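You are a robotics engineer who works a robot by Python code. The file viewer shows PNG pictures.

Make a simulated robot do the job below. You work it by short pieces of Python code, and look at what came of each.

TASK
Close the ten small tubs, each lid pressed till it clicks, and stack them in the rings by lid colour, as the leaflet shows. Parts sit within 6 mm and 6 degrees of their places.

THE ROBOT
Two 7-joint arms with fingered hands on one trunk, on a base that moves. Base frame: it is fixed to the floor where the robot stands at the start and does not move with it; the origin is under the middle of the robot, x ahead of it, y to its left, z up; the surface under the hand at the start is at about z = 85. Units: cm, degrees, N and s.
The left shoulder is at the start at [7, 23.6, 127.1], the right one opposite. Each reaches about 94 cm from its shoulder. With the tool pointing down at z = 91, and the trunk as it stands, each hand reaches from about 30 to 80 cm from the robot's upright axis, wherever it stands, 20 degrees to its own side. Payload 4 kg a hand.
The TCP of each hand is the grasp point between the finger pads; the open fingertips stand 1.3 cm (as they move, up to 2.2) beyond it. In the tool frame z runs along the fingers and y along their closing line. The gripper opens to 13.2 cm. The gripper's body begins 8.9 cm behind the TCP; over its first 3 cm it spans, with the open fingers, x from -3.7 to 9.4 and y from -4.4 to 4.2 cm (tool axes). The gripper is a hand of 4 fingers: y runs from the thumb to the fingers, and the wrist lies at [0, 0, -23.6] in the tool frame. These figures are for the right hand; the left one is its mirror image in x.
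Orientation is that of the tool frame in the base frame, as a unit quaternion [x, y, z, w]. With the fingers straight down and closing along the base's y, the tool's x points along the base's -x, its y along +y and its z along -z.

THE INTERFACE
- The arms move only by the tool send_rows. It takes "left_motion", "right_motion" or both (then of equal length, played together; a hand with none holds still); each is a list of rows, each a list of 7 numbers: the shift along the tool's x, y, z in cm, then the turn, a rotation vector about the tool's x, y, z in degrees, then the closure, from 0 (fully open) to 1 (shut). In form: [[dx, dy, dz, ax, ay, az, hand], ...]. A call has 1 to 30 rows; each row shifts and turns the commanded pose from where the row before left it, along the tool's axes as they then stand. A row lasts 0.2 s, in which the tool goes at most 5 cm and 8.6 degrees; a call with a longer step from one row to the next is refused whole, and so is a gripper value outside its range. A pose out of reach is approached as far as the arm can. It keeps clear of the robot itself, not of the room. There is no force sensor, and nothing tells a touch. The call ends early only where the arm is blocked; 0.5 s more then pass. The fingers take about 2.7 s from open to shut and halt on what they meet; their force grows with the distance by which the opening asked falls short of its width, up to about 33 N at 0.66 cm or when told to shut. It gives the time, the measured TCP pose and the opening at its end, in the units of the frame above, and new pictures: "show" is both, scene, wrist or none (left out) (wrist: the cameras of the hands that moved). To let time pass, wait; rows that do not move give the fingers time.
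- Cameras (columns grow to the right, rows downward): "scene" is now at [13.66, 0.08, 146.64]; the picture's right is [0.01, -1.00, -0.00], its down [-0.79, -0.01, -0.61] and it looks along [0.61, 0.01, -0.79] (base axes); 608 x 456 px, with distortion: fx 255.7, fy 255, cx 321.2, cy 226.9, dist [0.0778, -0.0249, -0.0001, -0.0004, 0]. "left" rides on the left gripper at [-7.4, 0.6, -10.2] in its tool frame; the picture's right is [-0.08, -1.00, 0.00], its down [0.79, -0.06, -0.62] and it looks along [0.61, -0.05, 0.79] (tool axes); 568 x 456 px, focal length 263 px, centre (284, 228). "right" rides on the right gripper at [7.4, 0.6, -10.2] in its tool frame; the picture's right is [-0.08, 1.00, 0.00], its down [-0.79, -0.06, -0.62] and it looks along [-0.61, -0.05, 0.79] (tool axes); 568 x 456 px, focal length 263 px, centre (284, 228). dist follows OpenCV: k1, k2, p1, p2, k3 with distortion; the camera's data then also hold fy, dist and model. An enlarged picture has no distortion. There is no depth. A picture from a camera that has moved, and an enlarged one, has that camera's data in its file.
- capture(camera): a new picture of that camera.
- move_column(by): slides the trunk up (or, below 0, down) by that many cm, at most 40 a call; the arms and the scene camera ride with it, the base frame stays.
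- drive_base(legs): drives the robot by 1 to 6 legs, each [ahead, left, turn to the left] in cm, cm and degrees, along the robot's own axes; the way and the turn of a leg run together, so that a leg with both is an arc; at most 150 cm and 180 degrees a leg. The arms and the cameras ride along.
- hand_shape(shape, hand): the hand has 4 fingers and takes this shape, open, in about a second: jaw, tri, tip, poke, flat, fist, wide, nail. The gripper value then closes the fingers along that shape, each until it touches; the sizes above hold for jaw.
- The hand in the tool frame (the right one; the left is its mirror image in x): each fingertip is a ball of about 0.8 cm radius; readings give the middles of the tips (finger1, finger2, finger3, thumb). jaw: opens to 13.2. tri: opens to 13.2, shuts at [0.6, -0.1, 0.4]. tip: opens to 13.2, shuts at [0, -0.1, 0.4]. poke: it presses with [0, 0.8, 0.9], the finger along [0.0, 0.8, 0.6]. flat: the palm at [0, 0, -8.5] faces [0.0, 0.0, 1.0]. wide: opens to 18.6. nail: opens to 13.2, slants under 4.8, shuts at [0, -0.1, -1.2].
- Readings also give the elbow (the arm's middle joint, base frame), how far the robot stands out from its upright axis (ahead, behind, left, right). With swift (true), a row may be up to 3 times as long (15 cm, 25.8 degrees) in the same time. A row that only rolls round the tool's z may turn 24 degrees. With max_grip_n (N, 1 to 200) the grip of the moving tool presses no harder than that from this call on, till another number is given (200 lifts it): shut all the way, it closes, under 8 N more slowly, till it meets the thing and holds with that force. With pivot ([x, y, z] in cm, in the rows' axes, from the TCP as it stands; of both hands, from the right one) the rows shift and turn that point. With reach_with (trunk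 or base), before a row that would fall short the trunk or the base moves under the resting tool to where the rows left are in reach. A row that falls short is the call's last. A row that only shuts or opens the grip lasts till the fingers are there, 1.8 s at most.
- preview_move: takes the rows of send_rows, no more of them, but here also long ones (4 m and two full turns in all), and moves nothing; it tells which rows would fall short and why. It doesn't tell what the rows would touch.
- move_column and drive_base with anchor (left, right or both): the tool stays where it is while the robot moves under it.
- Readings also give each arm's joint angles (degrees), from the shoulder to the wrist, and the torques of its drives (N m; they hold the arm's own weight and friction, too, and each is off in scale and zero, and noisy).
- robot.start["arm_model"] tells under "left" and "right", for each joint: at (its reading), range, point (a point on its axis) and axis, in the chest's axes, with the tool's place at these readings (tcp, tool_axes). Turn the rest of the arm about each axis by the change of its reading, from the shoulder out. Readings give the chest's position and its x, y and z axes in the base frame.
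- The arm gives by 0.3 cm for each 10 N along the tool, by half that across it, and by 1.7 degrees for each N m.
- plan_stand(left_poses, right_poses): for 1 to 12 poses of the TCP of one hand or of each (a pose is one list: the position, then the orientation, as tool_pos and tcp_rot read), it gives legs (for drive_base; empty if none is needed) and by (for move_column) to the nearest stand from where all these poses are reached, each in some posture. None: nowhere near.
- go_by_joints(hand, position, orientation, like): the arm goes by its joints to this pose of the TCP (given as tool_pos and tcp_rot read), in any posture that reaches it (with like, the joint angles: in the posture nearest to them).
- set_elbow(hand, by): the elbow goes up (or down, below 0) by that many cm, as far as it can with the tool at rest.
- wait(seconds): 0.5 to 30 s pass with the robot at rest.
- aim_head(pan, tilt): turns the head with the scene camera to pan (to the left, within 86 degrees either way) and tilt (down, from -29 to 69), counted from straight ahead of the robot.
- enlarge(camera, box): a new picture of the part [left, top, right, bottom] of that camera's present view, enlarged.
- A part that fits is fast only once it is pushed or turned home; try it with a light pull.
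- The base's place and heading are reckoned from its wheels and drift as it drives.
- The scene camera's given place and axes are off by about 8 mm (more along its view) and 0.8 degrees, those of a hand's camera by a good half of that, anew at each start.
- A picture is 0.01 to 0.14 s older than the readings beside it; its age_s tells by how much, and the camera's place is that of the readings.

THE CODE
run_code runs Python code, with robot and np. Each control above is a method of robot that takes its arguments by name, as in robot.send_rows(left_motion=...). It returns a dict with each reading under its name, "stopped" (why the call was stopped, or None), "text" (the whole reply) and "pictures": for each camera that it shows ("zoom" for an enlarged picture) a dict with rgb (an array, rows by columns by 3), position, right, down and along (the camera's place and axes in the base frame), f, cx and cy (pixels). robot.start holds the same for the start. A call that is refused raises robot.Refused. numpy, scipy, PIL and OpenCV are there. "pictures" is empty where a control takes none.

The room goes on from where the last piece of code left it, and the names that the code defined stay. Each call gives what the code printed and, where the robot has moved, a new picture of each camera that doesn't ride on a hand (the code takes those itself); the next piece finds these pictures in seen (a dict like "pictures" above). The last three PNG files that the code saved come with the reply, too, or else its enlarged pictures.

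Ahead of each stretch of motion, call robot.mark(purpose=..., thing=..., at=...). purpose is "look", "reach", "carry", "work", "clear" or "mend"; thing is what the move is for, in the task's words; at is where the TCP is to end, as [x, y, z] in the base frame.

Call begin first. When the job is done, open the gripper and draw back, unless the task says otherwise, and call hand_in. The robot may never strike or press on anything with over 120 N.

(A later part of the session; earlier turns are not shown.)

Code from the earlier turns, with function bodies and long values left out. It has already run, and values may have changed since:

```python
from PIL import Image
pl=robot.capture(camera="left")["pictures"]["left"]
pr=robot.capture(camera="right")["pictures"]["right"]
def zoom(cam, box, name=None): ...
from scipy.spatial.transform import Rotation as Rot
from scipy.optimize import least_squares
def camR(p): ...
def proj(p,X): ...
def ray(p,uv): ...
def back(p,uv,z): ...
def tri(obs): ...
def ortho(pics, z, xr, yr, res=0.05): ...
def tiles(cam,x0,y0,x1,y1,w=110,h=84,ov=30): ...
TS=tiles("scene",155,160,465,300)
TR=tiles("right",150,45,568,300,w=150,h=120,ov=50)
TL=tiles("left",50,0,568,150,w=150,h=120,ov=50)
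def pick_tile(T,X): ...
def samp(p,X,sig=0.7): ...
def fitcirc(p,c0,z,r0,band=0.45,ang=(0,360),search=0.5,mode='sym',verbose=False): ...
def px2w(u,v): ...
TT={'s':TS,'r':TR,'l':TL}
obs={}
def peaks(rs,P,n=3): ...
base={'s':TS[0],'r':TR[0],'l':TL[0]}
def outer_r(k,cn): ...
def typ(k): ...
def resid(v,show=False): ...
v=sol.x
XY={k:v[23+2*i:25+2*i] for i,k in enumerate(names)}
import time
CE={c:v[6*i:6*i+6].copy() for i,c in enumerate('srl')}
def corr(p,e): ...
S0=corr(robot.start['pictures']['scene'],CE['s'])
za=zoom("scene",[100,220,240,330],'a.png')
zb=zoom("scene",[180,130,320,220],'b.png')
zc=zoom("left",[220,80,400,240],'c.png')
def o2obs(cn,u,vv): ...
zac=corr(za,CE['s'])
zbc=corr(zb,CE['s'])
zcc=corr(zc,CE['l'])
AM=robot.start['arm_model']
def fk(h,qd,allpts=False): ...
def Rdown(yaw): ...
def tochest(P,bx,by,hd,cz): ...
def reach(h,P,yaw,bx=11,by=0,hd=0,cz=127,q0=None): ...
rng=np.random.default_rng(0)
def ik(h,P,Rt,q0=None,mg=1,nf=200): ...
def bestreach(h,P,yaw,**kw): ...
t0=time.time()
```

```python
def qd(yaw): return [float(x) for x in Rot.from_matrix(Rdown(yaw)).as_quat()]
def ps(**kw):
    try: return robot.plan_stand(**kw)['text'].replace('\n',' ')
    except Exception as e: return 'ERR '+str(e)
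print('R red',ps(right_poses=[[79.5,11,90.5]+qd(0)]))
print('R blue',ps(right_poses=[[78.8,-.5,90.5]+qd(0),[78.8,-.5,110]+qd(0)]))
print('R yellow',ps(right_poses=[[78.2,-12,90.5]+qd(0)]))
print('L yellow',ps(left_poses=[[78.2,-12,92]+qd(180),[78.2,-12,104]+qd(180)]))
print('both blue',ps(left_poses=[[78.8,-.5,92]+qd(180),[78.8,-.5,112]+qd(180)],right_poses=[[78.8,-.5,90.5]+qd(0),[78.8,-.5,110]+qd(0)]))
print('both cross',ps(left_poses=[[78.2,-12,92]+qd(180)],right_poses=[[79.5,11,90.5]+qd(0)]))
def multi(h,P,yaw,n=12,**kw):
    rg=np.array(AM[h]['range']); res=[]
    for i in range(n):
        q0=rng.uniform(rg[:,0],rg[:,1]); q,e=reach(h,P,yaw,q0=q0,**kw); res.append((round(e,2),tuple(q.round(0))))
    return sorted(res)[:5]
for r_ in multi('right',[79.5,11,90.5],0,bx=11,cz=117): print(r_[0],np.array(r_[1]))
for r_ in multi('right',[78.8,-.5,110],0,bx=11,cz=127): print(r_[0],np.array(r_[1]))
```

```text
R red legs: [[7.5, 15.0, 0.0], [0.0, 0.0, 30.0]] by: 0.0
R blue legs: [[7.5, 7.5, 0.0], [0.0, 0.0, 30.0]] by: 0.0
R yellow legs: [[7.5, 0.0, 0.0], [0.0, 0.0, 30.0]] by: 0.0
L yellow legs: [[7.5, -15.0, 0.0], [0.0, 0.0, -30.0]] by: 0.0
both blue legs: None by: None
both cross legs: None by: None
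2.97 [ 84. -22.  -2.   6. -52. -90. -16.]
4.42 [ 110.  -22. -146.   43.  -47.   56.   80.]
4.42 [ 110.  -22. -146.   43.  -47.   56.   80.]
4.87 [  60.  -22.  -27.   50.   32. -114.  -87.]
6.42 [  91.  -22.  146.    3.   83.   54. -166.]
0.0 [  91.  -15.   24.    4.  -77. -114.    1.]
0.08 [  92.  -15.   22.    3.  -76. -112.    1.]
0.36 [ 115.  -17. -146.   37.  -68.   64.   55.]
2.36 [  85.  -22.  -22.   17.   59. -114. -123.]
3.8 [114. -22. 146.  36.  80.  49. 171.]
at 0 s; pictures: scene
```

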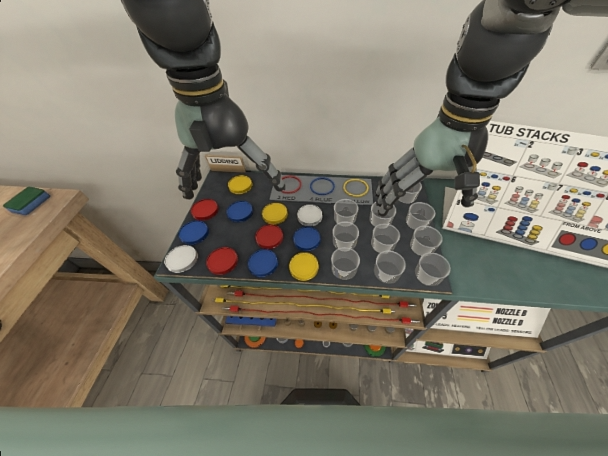

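```python
POSES=[[79.5,11,90],[79.5,11,106],[78.8,-.5,90],[78.8,-.5,113],[78.2,-12,90],[78.2,-12,106],[47,-6.5,90],[47,-6.5,100],[45.6,-28.5,90],[45.6,-28.5,100],[74.4,-28.3,90],
       [47.4,4.4,88],[47.4,4.4,98],[49.1,26.6,88],[58.7,37,88],[58.7,37,98],[67.7,36.5,88],[67.7,36.5,98],[79.3,27.8,88],[79.3,27.8,100]]
def test(bx,by,hd,cz,mg=4):
    out=[]
    for P in POSES:
        Pc,Rb=tochest(P,bx,by,hd,cz); b=9
        for q0 in ([125,30,-110,100,-78,40,75],[105,-10,-135,50,-70,55,60]):
            q,e=ik('right',Pc,Rb.T@Rdown(-3),q0,mg=mg,nf=60); b=min(b,e)
            if b<0.05: break
        out.append(round(float(b),1))
    return out
t0=time.time()
for st in [(9,15,30,127),(9,20,30,127),(9,25,30,127),(10,15,42,127),(10,22,42,127),(10,10,42,127),(10,18,36,132),(10,18,36,122)]:
    print(st,test(*st),round(time.time()-t0))
```

```text
(9, 15, 30, 127) [0.3, 0.0, 0.0, 3.7, 0.2, 5.0, 4.3, 9.0, 0.1, 0.0, 0.0, 2.7, 6.7, 0.0, 0.0, 0.0, 0.1, 0.1, 0.9, 0.9] 4
(9, 20, 30, 127) [0.0, 0.0, 0.2, 6.6, 0.3, 6.8, 2.9, 6.1, 0.0, 0.0, 0.0, 3.4, 7.5, 0.0, 0.0, 0.0, 0.0, 0.0, 0.4, 0.0] 9
(9, 25, 30, 127) [0.1, 0.0, 0.1, 9.0, 0.3, 7.9, 0.8, 3.7, 0.0, 0.0, 0.0, 3.1, 9.0, 0.0, 0.0, 0.0, 0.0, 0.0, 0.0, 0.0] 12
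(10, 15, 42, 127) [0.0, 1.6, 0.2, 9.0, 0.1, 9.0, 6.1, 9.0, 0.0, 0.4, 0.0, 6.3, 9.0, 0.1, 0.0, 0.4, 0.0, 0.0, 0.0, 0.0] 16
(10, 22, 42, 127) [0.0, 6.1, 0.0, 9.0, 0.0, 0.0, 2.8, 5.9, 0.0, 0.0, 0.4, 5.8, 9.0, 0.0, 0.0, 0.0, 0.0, 0.0, 0.0, 0.1] 21
(10, 10, 42, 127) [0.0, 0.1, 0.6, 9.0, 0.0, 9.0, 7.6, 9.0, 0.0, 7.9, 0.0, 5.4, 9.0, 0.0, 0.1, 0.3, 0.2, 0.0, 0.0, 0.0] 26
(10, 18, 36, 132) [0.0, 0.0, 0.1, 7.2, 0.1, 7.3, 1.9, 7.0, 0.0, 0.0, 0.0, 2.0, 8.0, 0.0, 0.0, 0.0, 0.0, 0.0, 0.0, 0.1] 31
(10, 18, 36, 122) [0.0, 1.8, 0.0, 9.0, 3.1, 9.0, 7.0, 9.0, 0.0, 6.6, 1.4, 8.0, 9.0, 0.0, 0.0, 0.0, 0.0, 0.0, 0.0, 0.0] 35
at 0 s; pictures: none, as the robot has not moved
```

```python
from scipy.spatial import cKDTree
def build(h):
    m=AM[h]; A=[np.array(a)/np.linalg.norm(a) for a in m['axis']]; Pn=[np.array(p) for p in m['point']]
    g=np.stack(np.meshgrid(np.arange(3,144,1.5),np.arange(-84,84.1,1.5),np.arange(-114,115,1.5),indexing='ij'),-1).reshape(-1,3)
    P=np.tile(np.array(m['tcp']),(len(g),1)); Z=np.tile(np.array(m['tool_axes'][2]),(len(g),1))
    for i,c in((5,2),(4,1),(3,0)):
        R=Rot.from_rotvec(np.outer(np.radians(g[:,c]-m['at'][i]),A[i])); P=R.apply(P-Pn[i])+Pn[i]; Z=R.apply(Z)
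    S=Pn[1]; D=P-S; dz=(D*Z).sum(1); H=D-dz[:,None]*Z; rho=np.linalg.norm(H,axis=1)
    return dict(g=g,Z=Z,H=H/rho[:,None],tree=cKDTree(np.c_[rho,dz]),A=A,S=S,at=m['at'],rg=np.array(m['range']))
MP=build('right')
def shoulder_angles(M,R):
    # R = R1 R2 R3 about the model's axes
    a1,a2,a3=M['A'][:3]; v_=R@a3
    # solve a1.(R2 a3) = a1.v
    c0=a1@(a2*(a2@a3)); cc=a1@(a3-a2*(a2@a3)); cs=a1@np.cross(a2,a3)
    amp=np.hypot(cc,cs); ph=np.arctan2(cs,cc); d=np.arccos(np.clip((v_@a1-c0)/amp,-1,1))
    outs=[]
    for t2 in(ph+d,ph-d):
        R2=Rot.from_rotvec(np.outer(t2,a2)); w=R2.apply(a3)
        wp=w-np.outer(w@a1,a1); vp=v_-np.outer(v_@a1,a1)
        t1=np.arctan2(np.cross(wp,vp)@a1,(wp*vp).sum(1)); R1=Rot.from_rotvec(np.outer(t1,a1))
        t3=((R1*R2).inv()*Rot.from_matrix(R)).as_rotvec()@a3
        q=np.degrees(np.c_[t1,t2,t3])+M['at'][:3]; outs.append((q+180)%360-180)
    return outs
def margin(M,Pc,all_=False,branch=1):
    D=Pc-M['S']; rho=np.hypot(D[0],D[1]); idx=M['tree'].query_ball_point([rho,-D[2]],0.45)
    idx=np.array([i for i in idx if M['g'][i,2]*branch>0 and M['g'][i,1]<20])
    if len(idx)==0: return -99,None
    h=np.array([D[0],D[1],0])/rho; z=np.array([0,0,-1.]); W=np.array([h,np.cross(z,h),z]).T
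    B=np.stack([M['H'][idx],np.cross(M['Z'][idx],M['H'][idx]),M['Z'][idx]],1)
    R=W@B; best=(-99,None)
    for q in shoulder_angles(M,R):
        Q=np.c_[q,M['g'][idx]]; mg=np.minimum(Q-M['rg'][:6,0],M['rg'][:6,1]-Q).min(1); i=mg.argmax()
        if mg[i]>best[0]: best=(mg[i],Q[i])
    return best
for dz in(-40,-32,-24,-16):
    print('tcp z - shoulder z',dz,' columns y=',list(range(-70,31,10)))
    for x in range(80,9,-5):
        print(x,' '.join('%4d'%margin(MP,np.array([x,y,dz]))[0] for y in range(-70,31,10)))
```

```text
tcp z - shoulder z -40  columns y= [-70, -60, -50, -40, -30, -20, -10, 0, 10, 20, 30]
80  -99  -99  -99  -99  -99  -99  -99  -99  -99  -99  -99
75  -99  -99  -99  -99  -24  -23  -99  -99  -99  -99  -99
70  -99  -99  -21    2   17   18    8  -17  -99  -99  -99
65  -99  -21   16   19   20   21   21   11  -15  -99  -99
60  -99   13   19   20   21   22   22   20    1  -19  -99
55   -8   18   19   19   21   22   23   24   10  -14  -99
50   17   18   18   19   21   22   24   24   14   -5  -25
45   18   16   18   13    9   13   24   25   15    0  -27
40   17   28   26   18    1  -12   10   25   15    0  -24
35   36   36   30    0  -99  -99  -99   20   14    0  -19
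30   39   36   22  -99  -99  -99  -99    0   10   -1  -18
25   37   33  -99  -99  -99  -99  -99  -99    3   -4  -20
20   35   30  -99  -99  -99  -99  -99  -99   -5   -9  -23
15   30   25  -99  -99  -99  -99  -99  -99  -14  -15  -26
10   26   20  -99  -99  -99  -99  -99  -99  -22  -20  -30
tcp z - shoulder z -32  columns y= [-70, -60, -50, -40, -30, -20, -10, 0, 10, 20, 30]
80  -99  -99  -99  -99  -99  -99  -99  -99  -99  -99  -99
75  -99  -99  -99  -19  -18  -17  -24  -99  -99  -99  -99
70  -99  -99  -11    4   14   15   12   -9  -99  -99  -99
65  -99  -11   12   15   16   18   19   13   -6  -99  -99
60  -26   10   13   16   18   19   21   21    3  -15  -99
55   -1   12   13   14   18   20   21   23   11  -11  -99
50    9   18   20   16   16   20   23   25   14   -3  -26
45   20   27   26   22   16   20   24   25   16    0  -24
40   30   30   28   21   15   15   19   27   16    2  -21
35   31   30   24   13    6    4   10   21   16    1  -18
30   31   29   18    4  -99  -99    1   13   14    0  -17
25   30   27   12  -99  -99  -99  -99    7   11   -2  -18
20   27   23    7  -99  -99  -99  -99    1    6   -6  -21
15   23   17    3  -99  -99  -99  -99  -99    0  -11  -25
10   18   12    1  -99  -99  -99  -99  -99   -7  -17  -28
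tcp z - shoulder z -24  columns y= [-70, -60, -50, -40, -30, -20, -10, 0, 10, 20, 30]
80  -99  -99  -99  -99  -99  -99  -99  -99  -99  -99  -99
75  -99  -99  -99  -17  -22  -18  -23  -99  -99  -99  -99
70  -99  -99  -11   -5    9   11    8   -9  -99  -99  -99
65  -99   -2    5   10   13   15   16   13   -5  -99  -99
60  -10    3    8   11   14   17   19   20    3  -13  -99
55    7   13   16   13   14   18   21   23   11   -9  -99
50   15   20   19   17   13   18   22   24   15   -3  -23
45   22   22   22   19   16   19   24   27   16    0  -21
40   24   24   22   19   13   12   18   27   18    2  -19
35   25   22   22   10    3    3    9   19   18    3  -16
30   25   22   16    3  -99  -99  -99   12   17    1  -16
25   22   19   10  -99  -99  -99  -99    4   14    0  -16
20   20   16    4  -99  -99  -99  -99  -99   10   -3  -17
15   16   11    1  -99  -99  -99  -99  -99    5   -6  -19
10   12    7  -99  -99  -99  -99  -99  -99    2   -7  -19
tcp z - shoulder z -16  columns y= [-70, -60, -50, -40, -30, -20, -10, 0, 10, 20, 30]
80  -99  -99  -99  -99  -99  -99  -99  -99  -99  -99  -99
75  -99  -99  -99  -17  -26  -25  -25  -99  -99  -99  -99
70  -99  -99  -10  -18   -3    1   -5  -14  -99  -99  -99
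65  -99   -2   -7    4    8   11   13    8   -8  -99  -99
60   -8    0    4    6   10   14   17   18    2  -12  -99
55    5    9   10    9   10   15   19   22    9   -9  -99
50   11   13   13   13   10   16   21   25   15   -4  -21
45   16   16   16   15   13   17   24   27   17    0  -19
40   20   18   16   16   15   13   19   28   19    3  -16
35   19   16   16   13    6    4   10   21   20    4  -14
30   18   16   15    4  -99  -99    1   13   20    4  -13
25   16   13   12  -99  -99  -99  -99    7   19    3  -12
20   13   10    7  -99  -99  -99  -99    1   17    2  -11
15   11    6    3  -99  -99  -99  -99  -99   14    1  -12
10    8    4   -3  -99  -99  -99  -99  -99   12    0  -12
at 0 s; pictures: none, as the robot has not moved
```

```python
ZL=87.0; ZT=89.5
picks={k:np.r_[XY[k],ZT if k[0]=='T' else ZL] for k in XY if k[0]!='W' and k not in('RR','RB','RY')}
def stand_from_sh(sx,sy,hd):
    c,s=np.cos(np.radians(hd)),np.sin(np.radians(hd)); o=np.array([7.08,-23.2])
    return sx-(c*o[0]-s*o[1]), sy-(s*o[0]+c*o[1])
def clearance(bx,by,hd):
    c,s=np.cos(np.radians(hd)),np.sin(np.radians(hd)); m=1e9
    for a,b in((28.2,11.7),(28.2,-11.7),(11.7,-28.2),(11.7,28.2)):
        x=bx+c*a-s*b; y=by+s*a+c*b; m=min(m,(42.3+0.058*y)-x)
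    return m
def mg_at(P,bx,by,hd,cz): return margin(MP,tochest(P,bx,by,hd,cz)[0])[0]
print('inner limit by dz')
for dz in(-38,-35,-32,-29,-26,-23,-20,-16,-12):
    print(dz,[ (r,int(margin(MP,np.array([6.58+r*np.cos(.3),-23.5+r*np.sin(.3),dz]))[0])) for r in(24,25,26,27,28,30,32,62,63,64,65,66,67)])
for sx,sy,hd in[(20,5,15),(20,5,25),(19,5,20),(19,3,20),(20,3,20),(19,7,20),(18.5,5,20)]:
    bx,by=stand_from_sh(sx,sy,hd)
    print((sx,sy,hd),round(bx,1),round(by,1),'clear',round(clearance(bx,by,hd),1))
    for cz in(119,):
        print('  ',cz,{k:int(mg_at(P,bx,by,hd,cz)) for k,P in picks.items()})
        print('  ',cz,{k:[int(mg_at(np.r_[XY[k],z],bx,by,hd,cz)) for z in(90,96,102,108,113)] for k in('RR','RB','RY')})
```

```text
inner limit by dz
-38 [(24, -99), (25, -99), (26, -99), (27, -99), (28, -99), (30, -99), (32, -4), (62, 19), (63, 17), (64, 14), (65, 9), (66, -1), (67, -9)]
-35 [(24, -99), (25, -99), (26, -99), (27, -99), (28, -99), (30, 4), (32, 12), (62, 18), (63, 18), (64, 14), (65, 11), (66, 1), (67, -6)]
-32 [(24, -99), (25, -99), (26, -99), (27, 1), (28, 3), (30, 7), (32, 12), (62, 18), (63, 17), (64, 15), (65, 11), (66, 2), (67, -5)]
-29 [(24, -99), (25, -99), (26, -99), (27, -99), (28, 3), (30, 6), (32, 10), (62, 17), (63, 16), (64, 15), (65, 11), (66, 2), (67, -4)]
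-26 [(24, -99), (25, -99), (26, -99), (27, -99), (28, 1), (30, 6), (32, 9), (62, 16), (63, 15), (64, 13), (65, 9), (66, 1), (67, -5)]
-23 [(24, -99), (25, -99), (26, -99), (27, -99), (28, 1), (30, 6), (32, 9), (62, 15), (63, 14), (64, 12), (65, 7), (66, -1), (67, -7)]
-20 [(24, -99), (25, -99), (26, -99), (27, -99), (28, 1), (30, 6), (32, 10), (62, 14), (63, 12), (64, 10), (65, 1), (66, -4), (67, -9)]
-16 [(24, -99), (25, -99), (26, -99), (27, 1), (28, 3), (30, 7), (32, 12), (62, 10), (63, 8), (64, 3), (65, -3), (66, -8), (67, -13)]
-12 [(24, -99), (25, -99), (26, 3), (27, 4), (28, 6), (30, 10), (32, 13), (62, 6), (63, 1), (64, -4), (65, -9), (66, -13), (67, -16)]
(20, 5, 15) 7.2 25.6 clear 6.1
   119 {'B1': 21, 'B2': 24, 'B3': 19, 'B4': 9, 'R1': 20, 'R2': 18, 'R3': 19, 'T00': 6, 'T01': 15, 'T02': 24, 'T10': 21, 'T11': 27, 'T12': 28, 'T20': 24, 'T21': 27, 'T22': 28, 'T32': 12, 'Y1': 18, 'Y2': 3, 'Y3': 15}
   119 {'RR': [15, 12, 7, 1, -12], 'RB': [13, 9, 4, 0, -9], 'RY': [10, 9, 7, 0, -3]}
(20, 5, 25) 3.8 23.0 clear 9.4
   119 {'B1': 19, 'B2': 21, 'B3': 21, 'B4': 9, 'R1': 19, 'R2': 15, 'R3': 19, 'T00': 6, 'T01': 15, 'T02': 18, 'T10': 21, 'T11': 27, 'T12': 26, 'T20': 26, 'T21': 28, 'T22': 31, 'T32': 20, 'Y1': 16, 'Y2': 3, 'Y3': 14}
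   119 {'RR': [13, 9, 4, -1, -11], 'RB': [10, 11, 8, 2, -1], 'RY': [14, 17, 12, 6, 6]}
(19, 5, 20) 4.4 24.4 clear 8.7
   119 {'B1': 19, 'B2': 22, 'B3': 22, 'B4': 10, 'R1': 20, 'R2': 17, 'R3': 21, 'T00': 7, 'T01': 16, 'T02': 22, 'T10': 24, 'T11': 27, 'T12': 28, 'T20': 25, 'T21': 27, 'T22': 29, 'T32': 13, 'Y1': 17, 'Y2': 4, 'Y3': 13}
   119 {'RR': [13, 10, 5, -3, -16], 'RB': [12, 7, 3, -3, -7], 'RY': [9, 11, 8, 1, 1]}
(19, 3, 20) 4.4 22.4 clear 8.6
   119 {'B1': 19, 'B2': 22, 'B3': 20, 'B4': 12, 'R1': 19, 'R2': 18, 'R3': 22, 'T00': 6, 'T01': 15, 'T02': 22, 'T10': 22, 'T11': 27, 'T12': 28, 'T20': 24, 'T21': 27, 'T22': 29, 'T32': 14, 'Y1': 18, 'Y2': 4, 'Y3': 10}
   119 {'RR': [13, 10, 6, -3, -15], 'RB': [12, 8, 3, -3, -8], 'RY': [10, 10, 7, 1, 0]}
(20, 3, 20) 5.4 22.4 clear 7.6
   119 {'B1': 20, 'B2': 23, 'B3': 19, 'B4': 9, 'R1': 20, 'R2': 17, 'R3': 22, 'T00': 3, 'T01': 13, 'T02': 21, 'T10': 21, 'T11': 27, 'T12': 27, 'T20': 25, 'T21': 27, 'T22': 29, 'T32': 16, 'Y1': 16, 'Y2': 3, 'Y3': 13}
   119 {'RR': [14, 10, 6, 0, -15], 'RB': [12, 8, 4, -1, -7], 'RY': [10, 13, 9, 3, 0]}
(19, 7, 20) 4.4 26.4 clear 8.8
   119 {'B1': 19, 'B2': 22, 'B3': 22, 'B4': 9, 'R1': 20, 'R2': 16, 'R3': 19, 'T00': 9, 'T01': 19, 'T02': 22, 'T10': 25, 'T11': 27, 'T12': 28, 'T20': 25, 'T21': 27, 'T22': 30, 'T32': 10, 'Y1': 16, 'Y2': 4, 'Y3': 15}
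   119 {'RR': [13, 9, 4, -3, -14], 'RB': [12, 7, 4, -1, -5], 'RY': [9, 11, 8, 1, 1]}
(18.5, 5, 20) 3.9 24.4 clear 9.2
   119 {'B1': 19, 'B2': 22, 'B3': 22, 'B4': 10, 'R1': 19, 'R2': 17, 'R3': 22, 'T00': 7, 'T01': 18, 'T02': 22, 'T10': 24, 'T11': 28, 'T12': 28, 'T20': 25, 'T21': 28, 'T22': 30, 'T32': 11, 'Y1': 17, 'Y2': 6, 'Y3': 12}
   119 {'RR': [13, 9, 4, -6, -7], 'RB': [12, 7, 3, -3, -7], 'RY': [9, 10, 7, 0, 1]}
at 0 s; pictures: none, as the robot has not moved
```

```python
from PIL import ImageDraw
def overlay(p,curves,name,scale=2):
    im=Image.fromarray(p['rgb']).resize((p['rgb'].shape[1]*scale,p['rgb'].shape[0]*scale),Image.LANCZOS); d=ImageDraw.Draw(im)
    for X,col in curves:
        uv=proj(p,X)*scale; d.line([tuple(a) for a in uv],fill=col,width=1)
    im.save(name)
def circ(c,r,z,n=73): 
    t=np.linspace(0,2*np.pi,n); return np.c_[c[0]+r*np.cos(t),c[1]+r*np.sin(t),np.full(n,z)]
overlay(corr(pl,CE['l']),[(circ((4.4,24.4),31,0),'red'),(circ((4.4,24.4),31,25),'yellow')],'a.png')
print('wood table leg',back(zac,[[224,328],[275,333],[293,290]],0).round(0))
for z in(70,80,90): print('top',z,back(S0,[[82,190],[0,290]],z).round(0))
```

```text
wood table leg [[ 74. 100.   0.]
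 [ 73.  92.   0.]
 [ 80.  92.   0.]]
top 70 [[93. 99. 70.]
 [49. 99. 70.]]
top 80 [[83. 86. 80.]
 [44. 86. 80.]]
top 90 [[73. 74. 90.]
 [40. 74. 90.]]
at 0 s; pictures: a.png
```

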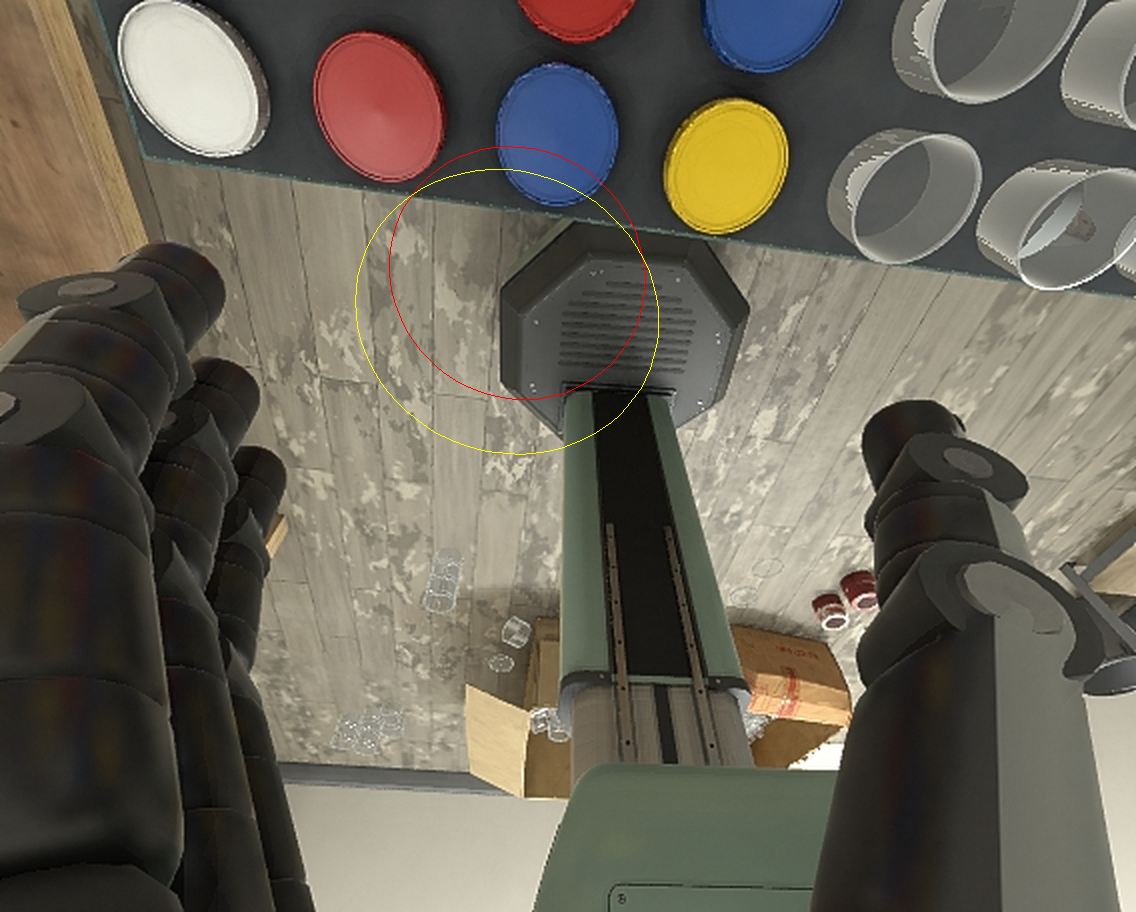

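```python
ST=robot.start
def show(r,h='right'):
    print('t',r['t'],'stopped',r['stopped'],'| pos',r[h+'_tool_pos'],'q',r[h+'_tcp_rot'],'open',r[h+'_opening'],'\n tips',r[h+'_fingertips'],'\n joints',r[h+'_joint angles'],'tq',r[h+'_joint torques'],'chest',r['chest position'],'base',r['robot x, y, heading'])
robot.mark(purpose="reach",thing="tubs and rings (stand within reach of them)",at=[52.9,22.8,106.2])
r=robot.drive_base(legs=[[8.8,23.7,20]]); show(r)
r=robot.move_column(by=-7.5); show(r)
robot.mark(purpose="look",thing="tubs, lids and rings",at=[52.9,22.8,106.7])
r=robot.aim_head(pan=-45,tilt=46); ST=r
print(r['text'])
```

```text
t 2.5 stopped None | pos [52.97, 24.31, 114.18] q [-0.181, 0.983, 0.0, -0.001] open 13.2 
 tips [[2.32, 7.42, 0.51], [-0.02, 7.43, 0.49], [-2.34, 7.47, 0.51], [-0.1, -7.49, 0.47]] 
 joints [131.8, 39.1, -108.1, 117.7, -83.7, 32.3, 75.2] tq [13.26, -3.08, 5.83, -3.93, 0.02, 0.09, 0.29] chest [4.8, 25.56, 127.04] base [4.5, 25.52, 21.0]
t 3.9 stopped None | pos [52.91, 24.21, 106.71] q [-0.181, 0.984, 0.0, 0.0] open 13.2 
 tips [[2.32, 7.42, 0.51], [-0.02, 7.43, 0.49], [-2.34, 7.47, 0.51], [-0.1, -7.49, 0.47]] 
 joints [131.7, 39.1, -108.1, 117.6, -83.8, 32.3, 75.1] tq [12.66, -3.59, 5.29, -3.97, 0.22, -0.04, 0.25] chest [4.71, 25.49, 119.53] base [4.51, 25.5, 20.9]
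t: 5.5
left_tool_pos: [42.34, 55.57, 109.05]
left_tcp_rot: [-0.182, 0.983, 0.0, -0.001]
left_opening: 13.19
left_shape: jaw
left_fingertips: [[-2.31, 7.35, 0.5], [0.01, 7.43, 0.48], [2.3, 7.36, 0.52], [-0.01, -7.56, 0.38]]
left_joint angles: [132.7, 32.2, -107.0, 111.5, -83.7, 35.5, -104.1]
left_joint torques: [12.7, -2.67, 7.37, -4.86, 0.03, -0.16, 0.1]
left_elbow: [18.72, 73.25, 139.75]
right_tool_pos: [52.93, 24.18, 106.74]
right_tcp_rot: [-0.181, 0.984, 0.0, -0.001]
right_opening: 13.2
right_shape: jaw
right_fingertips: [[2.32, 7.42, 0.51], [-0.02, 7.43, 0.49], [-2.34, 7.47, 0.51], [-0.1, -7.49, 0.47]]
right_joint angles: [131.7, 39.1, -108.1, 117.6, -83.8, 32.2, 75.1]
right_joint torques: [12.8, -3.59, 5.56, -4.1, 0.12, 0.02, 0.22]
right_elbow: [46.84, -4.33, 138.08]
trunk travel left (down, up): [-67.5, 26.5]
robot x, y, heading: [4.51, 25.5, 20.9]
stands out: [56.3, 28.8, 46.7, 50.6]
chest position: [4.73, 25.5, 119.53]
chest axes: [[0.9345, 0.3558, -0.0033], [-0.3558, 0.9345, 0.0002], [0.0032, 0.001, 1.0]]
head pan, tilt: [-45.0, 46.0]
at 5 s; pictures: scene
```

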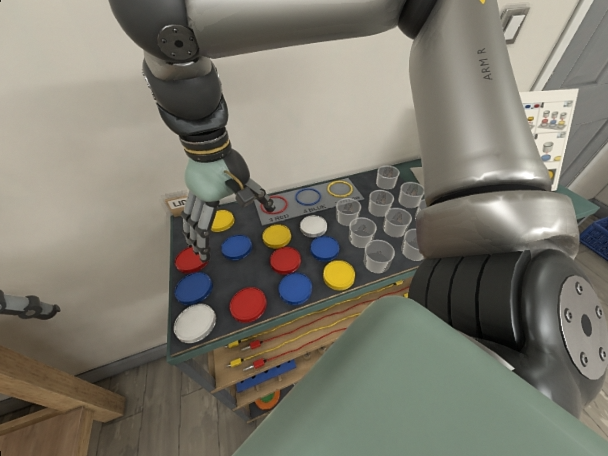

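```python
# camera errors are kept in each camera's own frame: t (cm), r (deg)
def w2c_err(p,e):
    R=camR(p); return np.r_[R@e[:3],R@e[3:]]
CAL={'scene':w2c_err(base['s'],CE['s']),'right':w2c_err(base['r'],CE['r']),'left':w2c_err(base['l'],CE['l'])}
def fix(p,cam,cal=None):
    e=(CAL[cam] if cal is None else cal); R=camR(p); return corr(p,np.r_[R.T@e[:3],R.T@e[3:]])
HT={'l':v[18],'t':v[19],'g':v[20]}; RAD={'l':v[21],'t':v[22],'g':4.15}
def zoom_on(cam,full,c,z,r,pad=1.25):
    uv=proj(fix(full,cam),circ(c,r*pad,z)); h,w=full['rgb'].shape[:2]
    x0,y0=uv.min(0); x1,y1=uv.max(0); cx,cy=(x0+x1)/2,(y0+y1)/2
    ww=max(x1-x0,(y1-y0)*w/h,w/6); hh=ww*h/w
    if ww>0.75*w: return full
    cx=np.clip(cx,ww/2,w-ww/2); cy=np.clip(cy,hh/2,h-hh/2)
    return zoom(cam,[int(cx-ww/2),int(cy-hh/2),int(cx+ww/2),int(cy+hh/2)])
def edge_r(rs,P,r0,win=0.2):
    g=np.diff(P); rm=(rs[1:]+rs[:-1])/2; g2=np.where(abs(rm-r0)<win,g,0); i=int(np.clip(np.argmin(g2),1,len(g)-2))
    den=g[i-1]-2*g[i]+g[i+1]; d=0.5*(g[i-1]-g[i+1])/den if abs(den)>1e-6 else 0
    return rm[i]+np.clip(d,-1,1)*0.02,g[i]
def mkobs(cam,p,pc,k,c,r,z,pid,stand,w=1,has_r=True):
    pts=np.array([[c[0]+r*a,c[1]+r*b,z] for a,b in((1,0),(0,1),(-1,0),(0,-1))])
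    d=(pts-pc['position'])@camR(pc).T
    return dict(cam=cam,pos=np.array(p['position']),R=camR(p),d=d/d[:,2:],k=k,pid=pid,stand=stand,w=w,has_r=has_r)
OBS=[]
for (cn,k),(c,rs,P) in obs.items():
    cam={'s':'scene','r':'right','l':'left'}[cn]
    OBS.append(mkobs(cam,base[cn],base[cn],k,c,outer_r(k,cn) if typ(k)!='g' else 4,86,cn+'0',0,w=1 if typ(k)!='g' else .4,has_r=typ(k)!='g'))
def measure(cam,full,k,c0,z,r0,search=0.4,band=0.3,zoomit=True,ang=(0,360)):
    p=zoom_on(cam,full,c0,z,r0+search) if zoomit else full
    pc=fix(p,cam); c,rs,P,s=fitcirc(pc,c0,z,r0-0.08,band=band,search=search,ang=ang)
    r,g=edge_r(rs,P,r0)
    return dict(c=c,r=r,s=s,g=g,p=p,pc=pc,z=z,k=k,rs=rs,P=P)
def sheet(ms,name,n=5,sz=260):
    ims=[]
    for m in ms:
        c=m['c']; W=5.5; res=2*W/sz
        im=Image.fromarray(ortho([m['pc']],m['z'],(c[0]-W,c[0]+W),(c[1]-W,c[1]+W),res)[:sz,:sz]); d=ImageDraw.Draw(im)
        for t in np.arange(0,360,10):
            x=sz/2+m['r']/res*np.cos(np.radians(t)); y=sz/2+m['r']/res*np.sin(np.radians(t)); d.ellipse([x-.8,y-.8,x+.8,y+.8],fill=(0,255,0))
        d.text((3,3),m['k'],fill=(255,0,255)); ims.append(im)
    n=min(n,len(ims)); out=Image.new('RGB',(n*sz,sz*int(np.ceil(len(ims)/n))))
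    for i,im in enumerate(ims): out.paste(im,(i%n*sz,i//n*sz))
    out.save(name)
fs=robot.capture(camera='scene')['pictures']['scene']; fr=robot.capture(camera='right')['pictures']['right']
overlay(fix(fr,'right'),[(circ(XY[k],RAD[typ(k)],HT[typ(k)]),'lime') for k in XY],'r.png')
MS=[measure('scene',fs,k,XY[k],HT[typ(k)],RAD[typ(k)],search=1.0) for k in ['W2','R3','B4','Y2','B2','R2','B3','B1','Y1','W1','T00','T10','T20','T11','T21','T22','T32','RB','RY']]
for m in MS: print(m['k'],(m['c']-XY[m['k']]).round(2),round(m['r'],2),round(float(m['s'])))
sheet(MS,'s.png')
```

```text
W2 [-0.22  0.21] 3.85 473
R3 [-0.19  0.19] 3.85 189
B4 [-0.15  0.17] 3.84 235
Y2 [-0.09  0.16] 3.85 333
B2 [-0.22  0.25] 3.85 180
R2 [-0.13  0.2 ] 3.86 179
B3 [-0.09  0.19] 3.85 191
B1 [-0.16  0.25] 3.85 162
Y1 [-0.12  0.24] 3.86 272
W1 [-0.07  0.23] 3.85 419
T00 [-0.04  0.15] 3.66 227
T10 [-0.1   0.24] 3.68 199
T20 [-0.04  0.28] 3.68 203
T11 [-0.04  0.24] 3.71 201
T21 [-0.    0.25] 3.7 242
T22 [0.05 0.28] 3.67 153
T32 [0.14 0.26] 3.69 189
RB [0.03 0.29] 4.15 113
RY [0.07 0.18] 4.28 241
at 5 s; pictures: r.png, s.png
```

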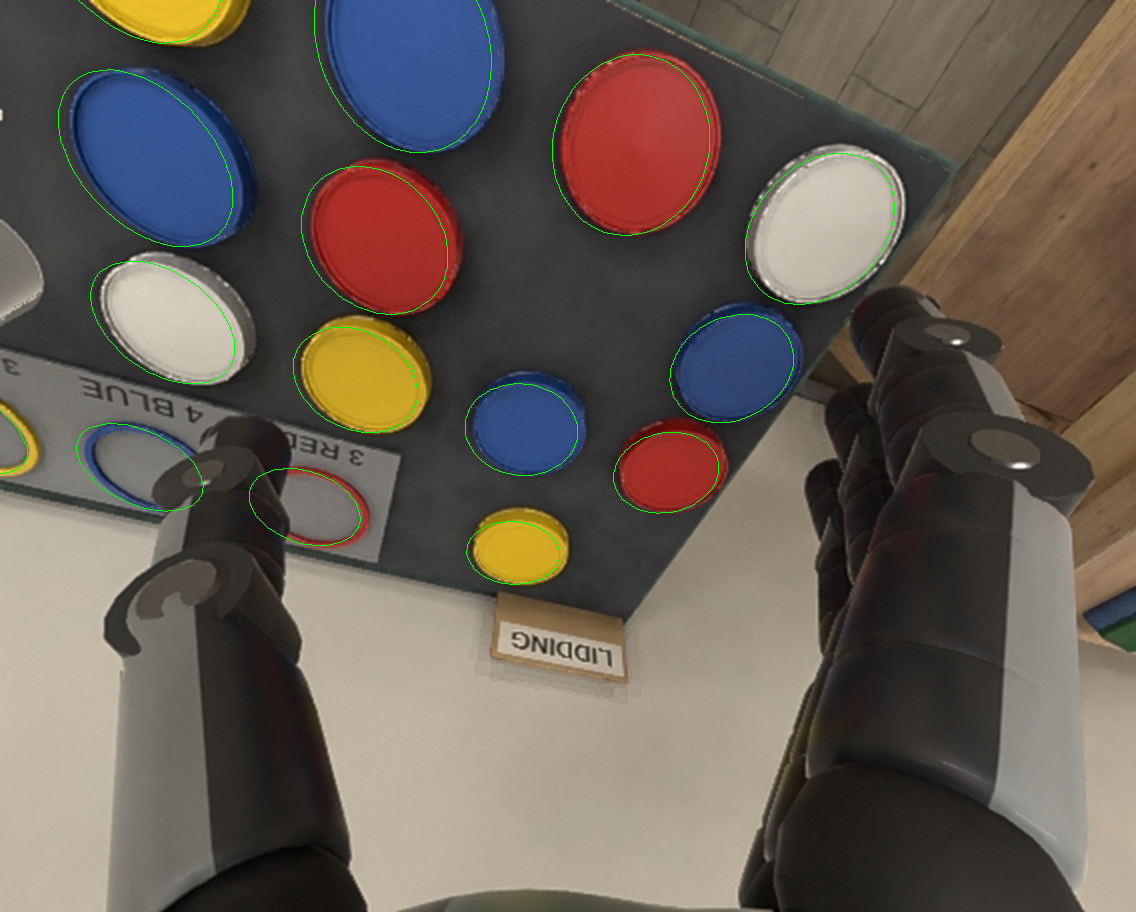

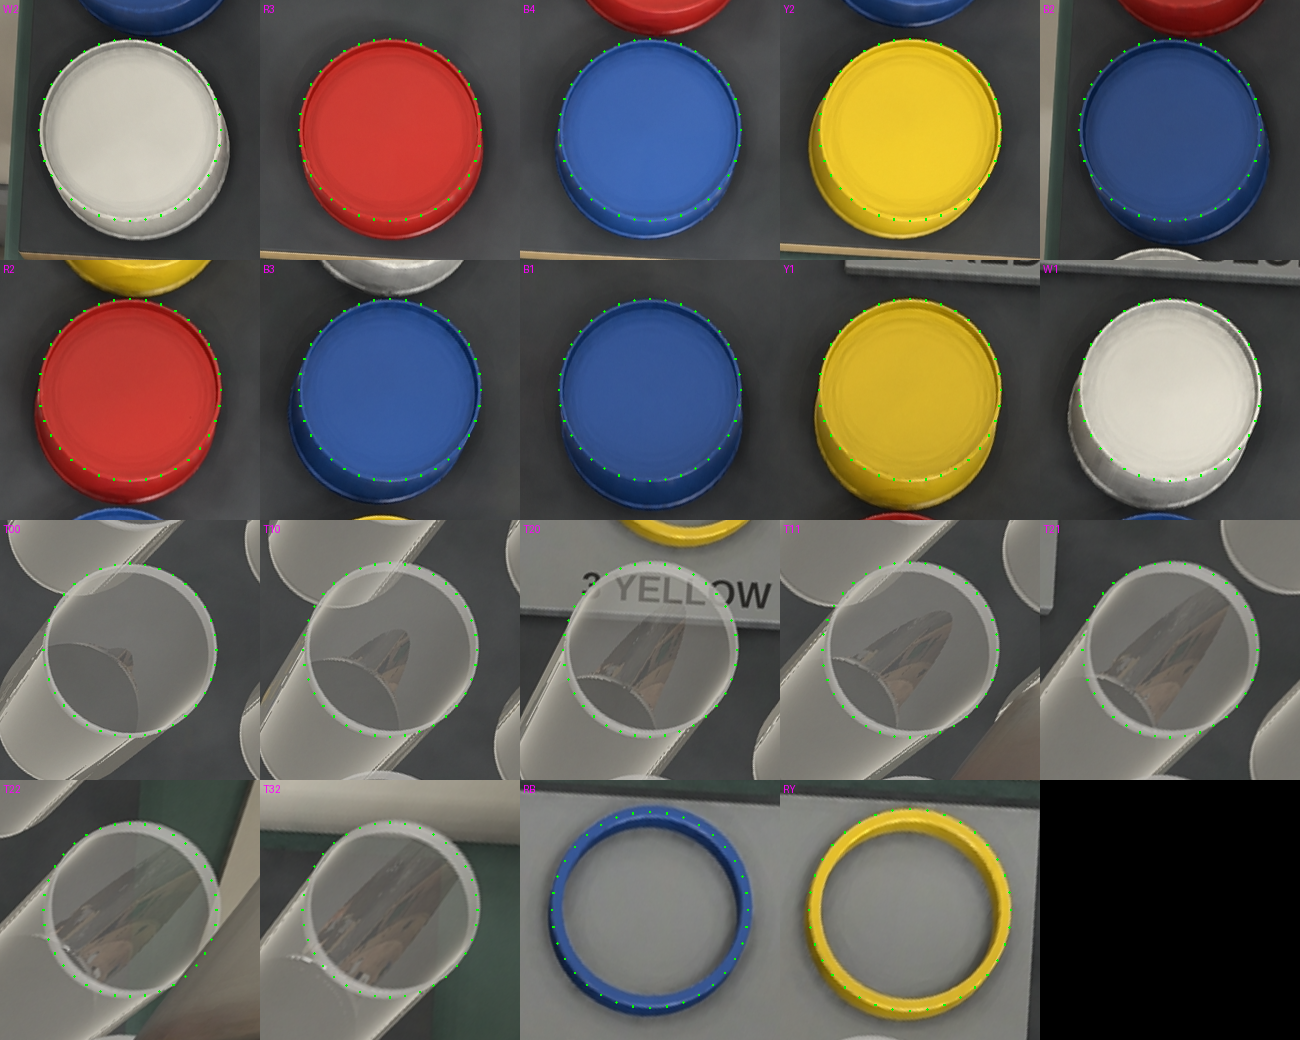

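```python
MR=[measure('right',fr,k,XY[k]+[-.15,.45],HT[typ(k)],RAD[typ(k)],search=0.5) for k in ['W2','R3','B4','B2','R2','B3','B1','Y1','W1','R1','Y3']]
for m in MR: print(m['k'],(m['c']-XY[m['k']]).round(2),round(m['r'],2),round(float(m['s'])))
def addobs(cam,ms,pid,w=1):
    for m in ms:
        g=typ(m['k'])=='g'
        OBS.append(mkobs(cam,m['p'],m['pc'],m['k'],m['c'],m['r'],m['z'],pid,1,w=w*(0.3 if g else 1),has_r=not g))
addobs('scene',[m for m in MS if m['k'][0]!='T'],'s1'); addobs('scene',[m for m in MS if m['k'][0]=='T' and m['k']!='T22'],'s1',0.5); addobs('right',MR,'r1')
def bundle(verbose=True,extra=None):
    global CAL,HT,RAD,XY,STAND,PERR
    cams=['scene','right','left']; ks=sorted({o['k'] for o in OBS}); pids=sorted({o['pid'] for o in OBS})
    ki={k:i for i,k in enumerate(ks)}; pi={p:i for i,p in enumerate(pids)}
    ci=np.array([cams.index(o['cam']) for o in OBS]); kk=np.array([ki[o['k']] for o in OBS]); pp=np.array([pi[o['pid']] for o in OBS])
    pos=np.array([o['pos'] for o in OBS]); Rr=np.array([o['R'] for o in OBS]); D=np.array([o['d'] for o in OBS]); st=np.array([o['stand']==0 for o in OBS])
    ty=np.array(['ltg'.index(typ(o['k'])) for o in OBS]); w=np.array([o['w'] for o in OBS]); hr=np.array([o['has_r'] for o in OBS])
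    n0=26; n1=n0+2*len(ks)
    def res(x,parts=False):
        E=x[:18].reshape(3,6)[ci]+x[n1:].reshape(-1,6)[pp]; H=x[18:21][ty]; R_=np.r_[x[21:23],4][ty]; s=x[23:26]; xy=x[n0:n1].reshape(-1,2)[kk]
        P=pos+np.einsum('nij,ni->nj',Rr,E[:,:3]); Re=Rot.from_rotvec(np.radians(E[:,3:])).as_matrix()
        d=np.einsum('nij,nki->nkj',Rr,np.einsum('nij,nkj->nki',Re,D))
        X=(P[:,None]+d*((H[:,None]-P[:,None,2])/d[...,2])[...,None])[...,:2]
        c=X.mean(1); r=np.linalg.norm(X-c[:,None],axis=2).mean(1)
        a=np.radians(s[2]); c=np.where(st[:,None],c@np.array([[np.cos(a),np.sin(a)],[-np.sin(a),np.cos(a)]])+s[:2],c)
        e1=c-xy; e2=(r-R_)*hr
        if parts: return e1,e2
        pe=x[n1:].reshape(-1,6)
        pr=[(x[:18].reshape(3,6)/np.array([[.5,.5,1.0,.5,.5,.5],[.3,.3,.5,.3,.3,.3],[.3,.3,.5,.3,.3,.3]])).ravel(),s/[.5,.5,.5],(pe/[.05,.05,.05,.08,.08,.08]).ravel()]
        if extra: pr.append(extra({k:x[n0+2*i:n0+2*i+2] for k,i in ki.items()},x))
        return np.concatenate([(e1*w[:,None]/0.02).ravel(),e2*w/0.02]+pr)
    x0=np.r_[np.concatenate([CAL[c] for c in cams]),HT['l'],HT['t'],HT['g'],RAD['l'],RAD['t'],0,0,0,np.concatenate([XY[k] for k in ks]),np.zeros(6*len(pids))]
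    s=least_squares(res,x0,loss='soft_l1',f_scale=2); x=s.x; sd=np.sqrt(np.diag(np.linalg.inv(s.jac.T@s.jac)))
    CAL={c:x[6*i:6*i+6] for i,c in enumerate(cams)}; HT=dict(zip('ltg',x[18:21])); RAD={'l':x[21],'t':x[22],'g':4.15}; STAND=x[23:26]
    for k,i in ki.items(): XY[k]=x[n0+2*i:n0+2*i+2]
    PERR={p:x[n1+6*i:n1+6*i+6] for p,i in pi.items()}
    if verbose:
        e1,e2=res(x,True)
        print('cost',round(s.cost,1),'rms',np.sqrt((e1**2).mean()).round(3),np.sqrt((e2**2).mean()).round(3))
        for i,c in enumerate(cams): print(c,CAL[c].round(2),sd[6*i:6*i+6].round(2))
        print('H,R',x[18:23].round(2),sd[18:23].round(2),'stand',STAND.round(2))
        print({p:e.round(2).tolist() for p,e in PERR.items()})
        print({k:XY[k].round(2).tolist() for k in ks}, sd[n0:n1].mean().round(2))
bundle()
def tool(r,h='right'): return np.array(r[h+'_tool_pos']),Rot.from_quat(r[h+'_tcp_rot']).as_matrix()
for p,r in((pr,robot.start),(fr,ST)):
    P,R=tool(r); print((R.T@(p['position']-P)).round(2),(camR(p)@R).round(4).tolist())
```

```text
W2 [-0.25  0.45] 3.85 509
R3 [-0.22  0.43] 3.86 355
B4 [-0.16  0.45] 3.82 149
B2 [-0.27  0.49] 3.85 278
R2 [-0.18  0.5 ] 3.84 221
B3 [-0.13  0.5 ] 3.83 236
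B1 [-0.24  0.52] 3.85 271
Y1 [-0.19  0.52] 3.85 267
W1 [-0.14  0.54] 3.84 451
R1 [-0.26  0.53] 3.84 157
Y3 [-0.23  0.58] 3.86 255
cost 25.8 rms 0.012 0.013
scene [ 0.45 -0.39 -1.55 -0.06  0.22  0.26] [0.15 0.23 0.27 0.09 0.15 0.16]
right [ 0.32  0.11  0.04  0.15  0.54 -0.25] [0.17 0.23 0.26 0.09 0.14 0.16]
left [ 0.05 -0.08  0.86 -0.14 -0.46  0.24] [0.2  0.25 0.31 0.26 0.16 0.17]
H,R [87.65 91.21 86.97  3.85  3.67] [0.35 0.34 0.36 0.02 0.02] stand [-0.08  0.03  0.24]
{'l0': [0.0, -0.0, 0.01, -0.01, -0.03, 0.02], 'r0': [0.0, 0.0, 0.01, -0.02, 0.05, -0.01], 'r1': [0.0, 0.0, -0.01, 0.03, -0.02, -0.01], 's0': [0.0, -0.0, -0.01, 0.02, -0.01, 0.02], 's1': [0.0, -0.0, 0.0, -0.02, 0.02, -0.02]}
{'B1': [66.54, 25.92], 'B2': [58.15, 37.49], 'B3': [56.21, 4.36], 'B4': [48.03, 15.93], 'R1': [67.18, 36.96], 'R2': [56.85, 15.4], 'R3': [48.67, 26.97], 'RB': [78.47, 0.01], 'RR': [79.13, 11.55], 'RY': [77.95, -11.53], 'T00': [46.75, -6.15], 'T01': [45.88, -17.48], 'T02': [45.45, -28.24], 'T10': [55.57, -6.66], 'T11': [54.92, -17.71], 'T12': [54.28, -28.76], 'T20': [64.54, -7.2], 'T21': [63.93, -18.23], 'T22': [63.27, -29.26], 'T32': [74.34, -27.88], 'W1': [65.24, 3.83], 'W2': [49.32, 38.01], 'Y1': [65.88, 14.88], 'Y2': [47.06, 4.74], 'Y3': [78.81, 28.3]} 0.27
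[  7.38   0.43 -10.41] [[-0.0779, 0.997, -0.0013], [-0.7852, -0.0622, -0.6161], [-0.6143, -0.0469, 0.7877]]
[  7.41   0.35 -10.38] [[-0.0779, 0.997, -0.0014], [-0.7843, -0.0621, -0.6173], [-0.6155, -0.047, 0.7867]]
at 5 s; pictures: 090_zoom.png, 091_zoom.png, 092_zoom.png
```

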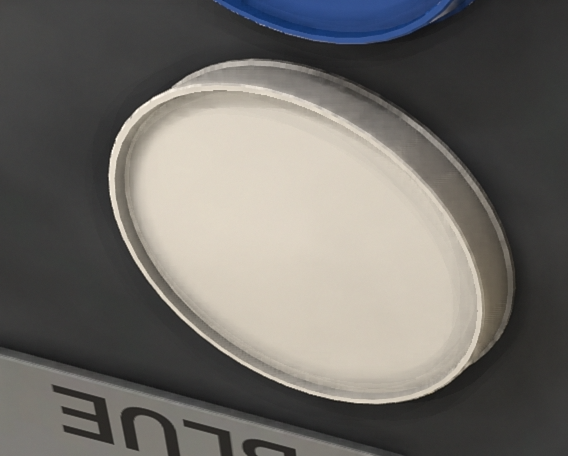

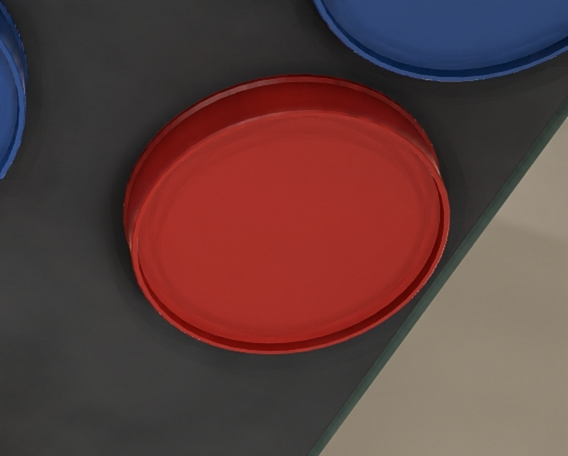

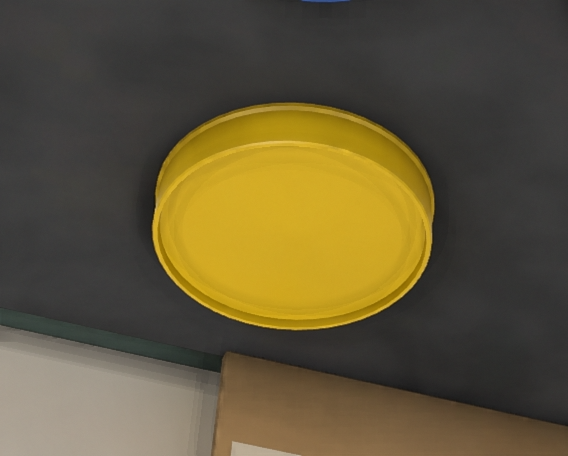

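```python
def rz_scan(pc,c,rr,zz,ang,sig=0.7):
    # score of an edge for circles of radius r at height z about the axis c
    th=np.radians(np.concatenate([np.arange(a,b,2.0) for a,b in np.reshape(ang,(-1,2))])); S=np.zeros((len(zz),len(rr)-1))
    for i,z in enumerate(zz):
        X=np.stack([c[0]+np.outer(np.cos(th),rr),c[1]+np.outer(np.sin(th),rr),np.full((len(th),len(rr)),z)],-1)
        g=np.diff(samp(pc,X,sig).mean(-1),axis=1); S[i]=(np.sign(g)*np.sqrt(abs(g))).mean(0)
    return S
def rz_peaks(S,rr,zz,n=6):
    from scipy.ndimage import maximum_filter
    A=abs(S); m=(A==maximum_filter(A,size=(9,5))); ii=np.argwhere(m); ii=sorted(ii,key=lambda a:-A[a[0],a[1]])[:n]
    return [(round(float(zz[i]),2),round(float(rr[j]+0.01),2),round(float(S[i,j]),2)) for i,j in ii]
def facing(pc,c,half): 
    a=np.degrees(np.arctan2(pc['position'][1]-c[1],pc['position'][0]-c[0])); return (a-half,a+half)
rr=np.arange(3.3,4.3,.02); zz=np.arange(85.5,88.2,.04)
for m in MR:
    if m['k'] in('W1','Y1','Y3'):
        pc=fix(m['p'],'right'); c=XY[m['k']]
        print(m['k'],'near',rz_peaks(rz_scan(pc,c,rr,zz,facing(pc,c,75)),rr,zz,5))
        a=facing(pc,c,0)[0]+180; print('   far',rz_peaks(rz_scan(pc,c,rr,zz,(a-80,a+80)),rr,zz,5))
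rr=np.arange(2.7,4,.02); zz=np.arange(85,92,.04)
for k in('T00','T01','T02'):
    p=pick_tile(TS,np.r_[XY[k],88]); pc=fix(p,'scene'); a=np.radians(STAND[2]); c=(XY[k]-STAND[:2])@np.array([[np.cos(a),-np.sin(a)],[np.sin(a),np.cos(a)]])
    print(k,rz_peaks(rz_scan(pc,c,rr,zz,facing(pc,c,80)),rr,zz,6))
    p=pick_tile(TR,np.r_[XY[k],88]); pc=fix(p,'right'); print('  r',rz_peaks(rz_scan(pc,c,rr,zz,(0,360)),rr,zz,6))
a=zoom('scene',[290,170,360,222],'a.png'); b=zoom('scene',[345,230,410,279],'b.png'); c_=zoom('right',[110,210,210,290],'c.png')
```

```text
Y1 near [(86.42, 3.95, -3.68), (87.62, 3.83, -2.91), (87.74, 3.91, -2.71), (87.7, 3.71, 2.2), (85.82, 3.69, -1.8)]
   far [(87.66, 3.85, -5.25), (87.74, 3.67, 3.42), (87.5, 3.63, -3.23), (87.22, 4.19, -2.02), (87.82, 3.37, -1.96)]
W1 near [(86.38, 3.95, -4.2), (87.58, 3.83, -4.06), (87.62, 3.69, 2.77), (87.1, 3.49, -1.86), (85.78, 3.61, -1.83)]
   far [(87.62, 3.85, -6.27), (87.7, 3.67, 4.4), (87.42, 3.65, -3.05), (87.7, 3.39, -2.44), (87.62, 3.47, -2.39)]
Y3 near [(86.26, 3.91, -3.43), (86.5, 3.85, 2.65), (87.58, 3.79, -2.59), (87.74, 3.93, -2.56), (85.9, 3.59, -1.93)]
   far [(87.7, 3.83, -4.7), (87.42, 3.69, -2.99), (88.1, 3.35, -1.55), (87.14, 4.03, -1.15), (87.18, 3.97, -1.14)]
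T00 [(91.0, 3.43, 3.44), (91.16, 3.49, 3.38), (86.52, 3.43, -3.13), (91.24, 3.67, -3.0), (85.64, 3.05, -1.78), (85.2, 2.83, -1.24)]
  r [(91.12, 3.67, -5.0), (90.96, 3.45, 2.82), (91.2, 3.53, 2.12), (91.48, 3.51, -2.06), (91.16, 3.35, 1.56), (86.56, 3.45, -1.27)]
T01 [(91.08, 3.45, 3.3), (91.28, 3.53, 3.23), (91.24, 3.67, -2.9), (86.4, 3.39, -2.62), (85.84, 3.11, -1.65), (85.48, 2.91, -1.33)]
  r [(91.12, 3.67, -4.82), (90.12, 3.39, 2.12), (89.92, 3.37, 2.12), (90.84, 3.47, 2.1), (91.64, 3.51, -2.02), (91.2, 3.53, 1.57)]
T02 [(91.12, 3.45, 3.26), (86.44, 3.41, -3.12), (91.28, 3.67, -2.67), (85.88, 3.09, -2.35), (85.28, 2.71, -1.98), (85.44, 2.79, -1.87)]
  r [(91.2, 3.67, -3.9), (91.0, 3.45, 2.39), (91.28, 3.51, 2.0), (90.72, 3.37, 1.87), (91.6, 3.49, -1.58), (91.28, 3.33, 1.42)]
at 5 s; pictures: a.png, b.png, c.png
```

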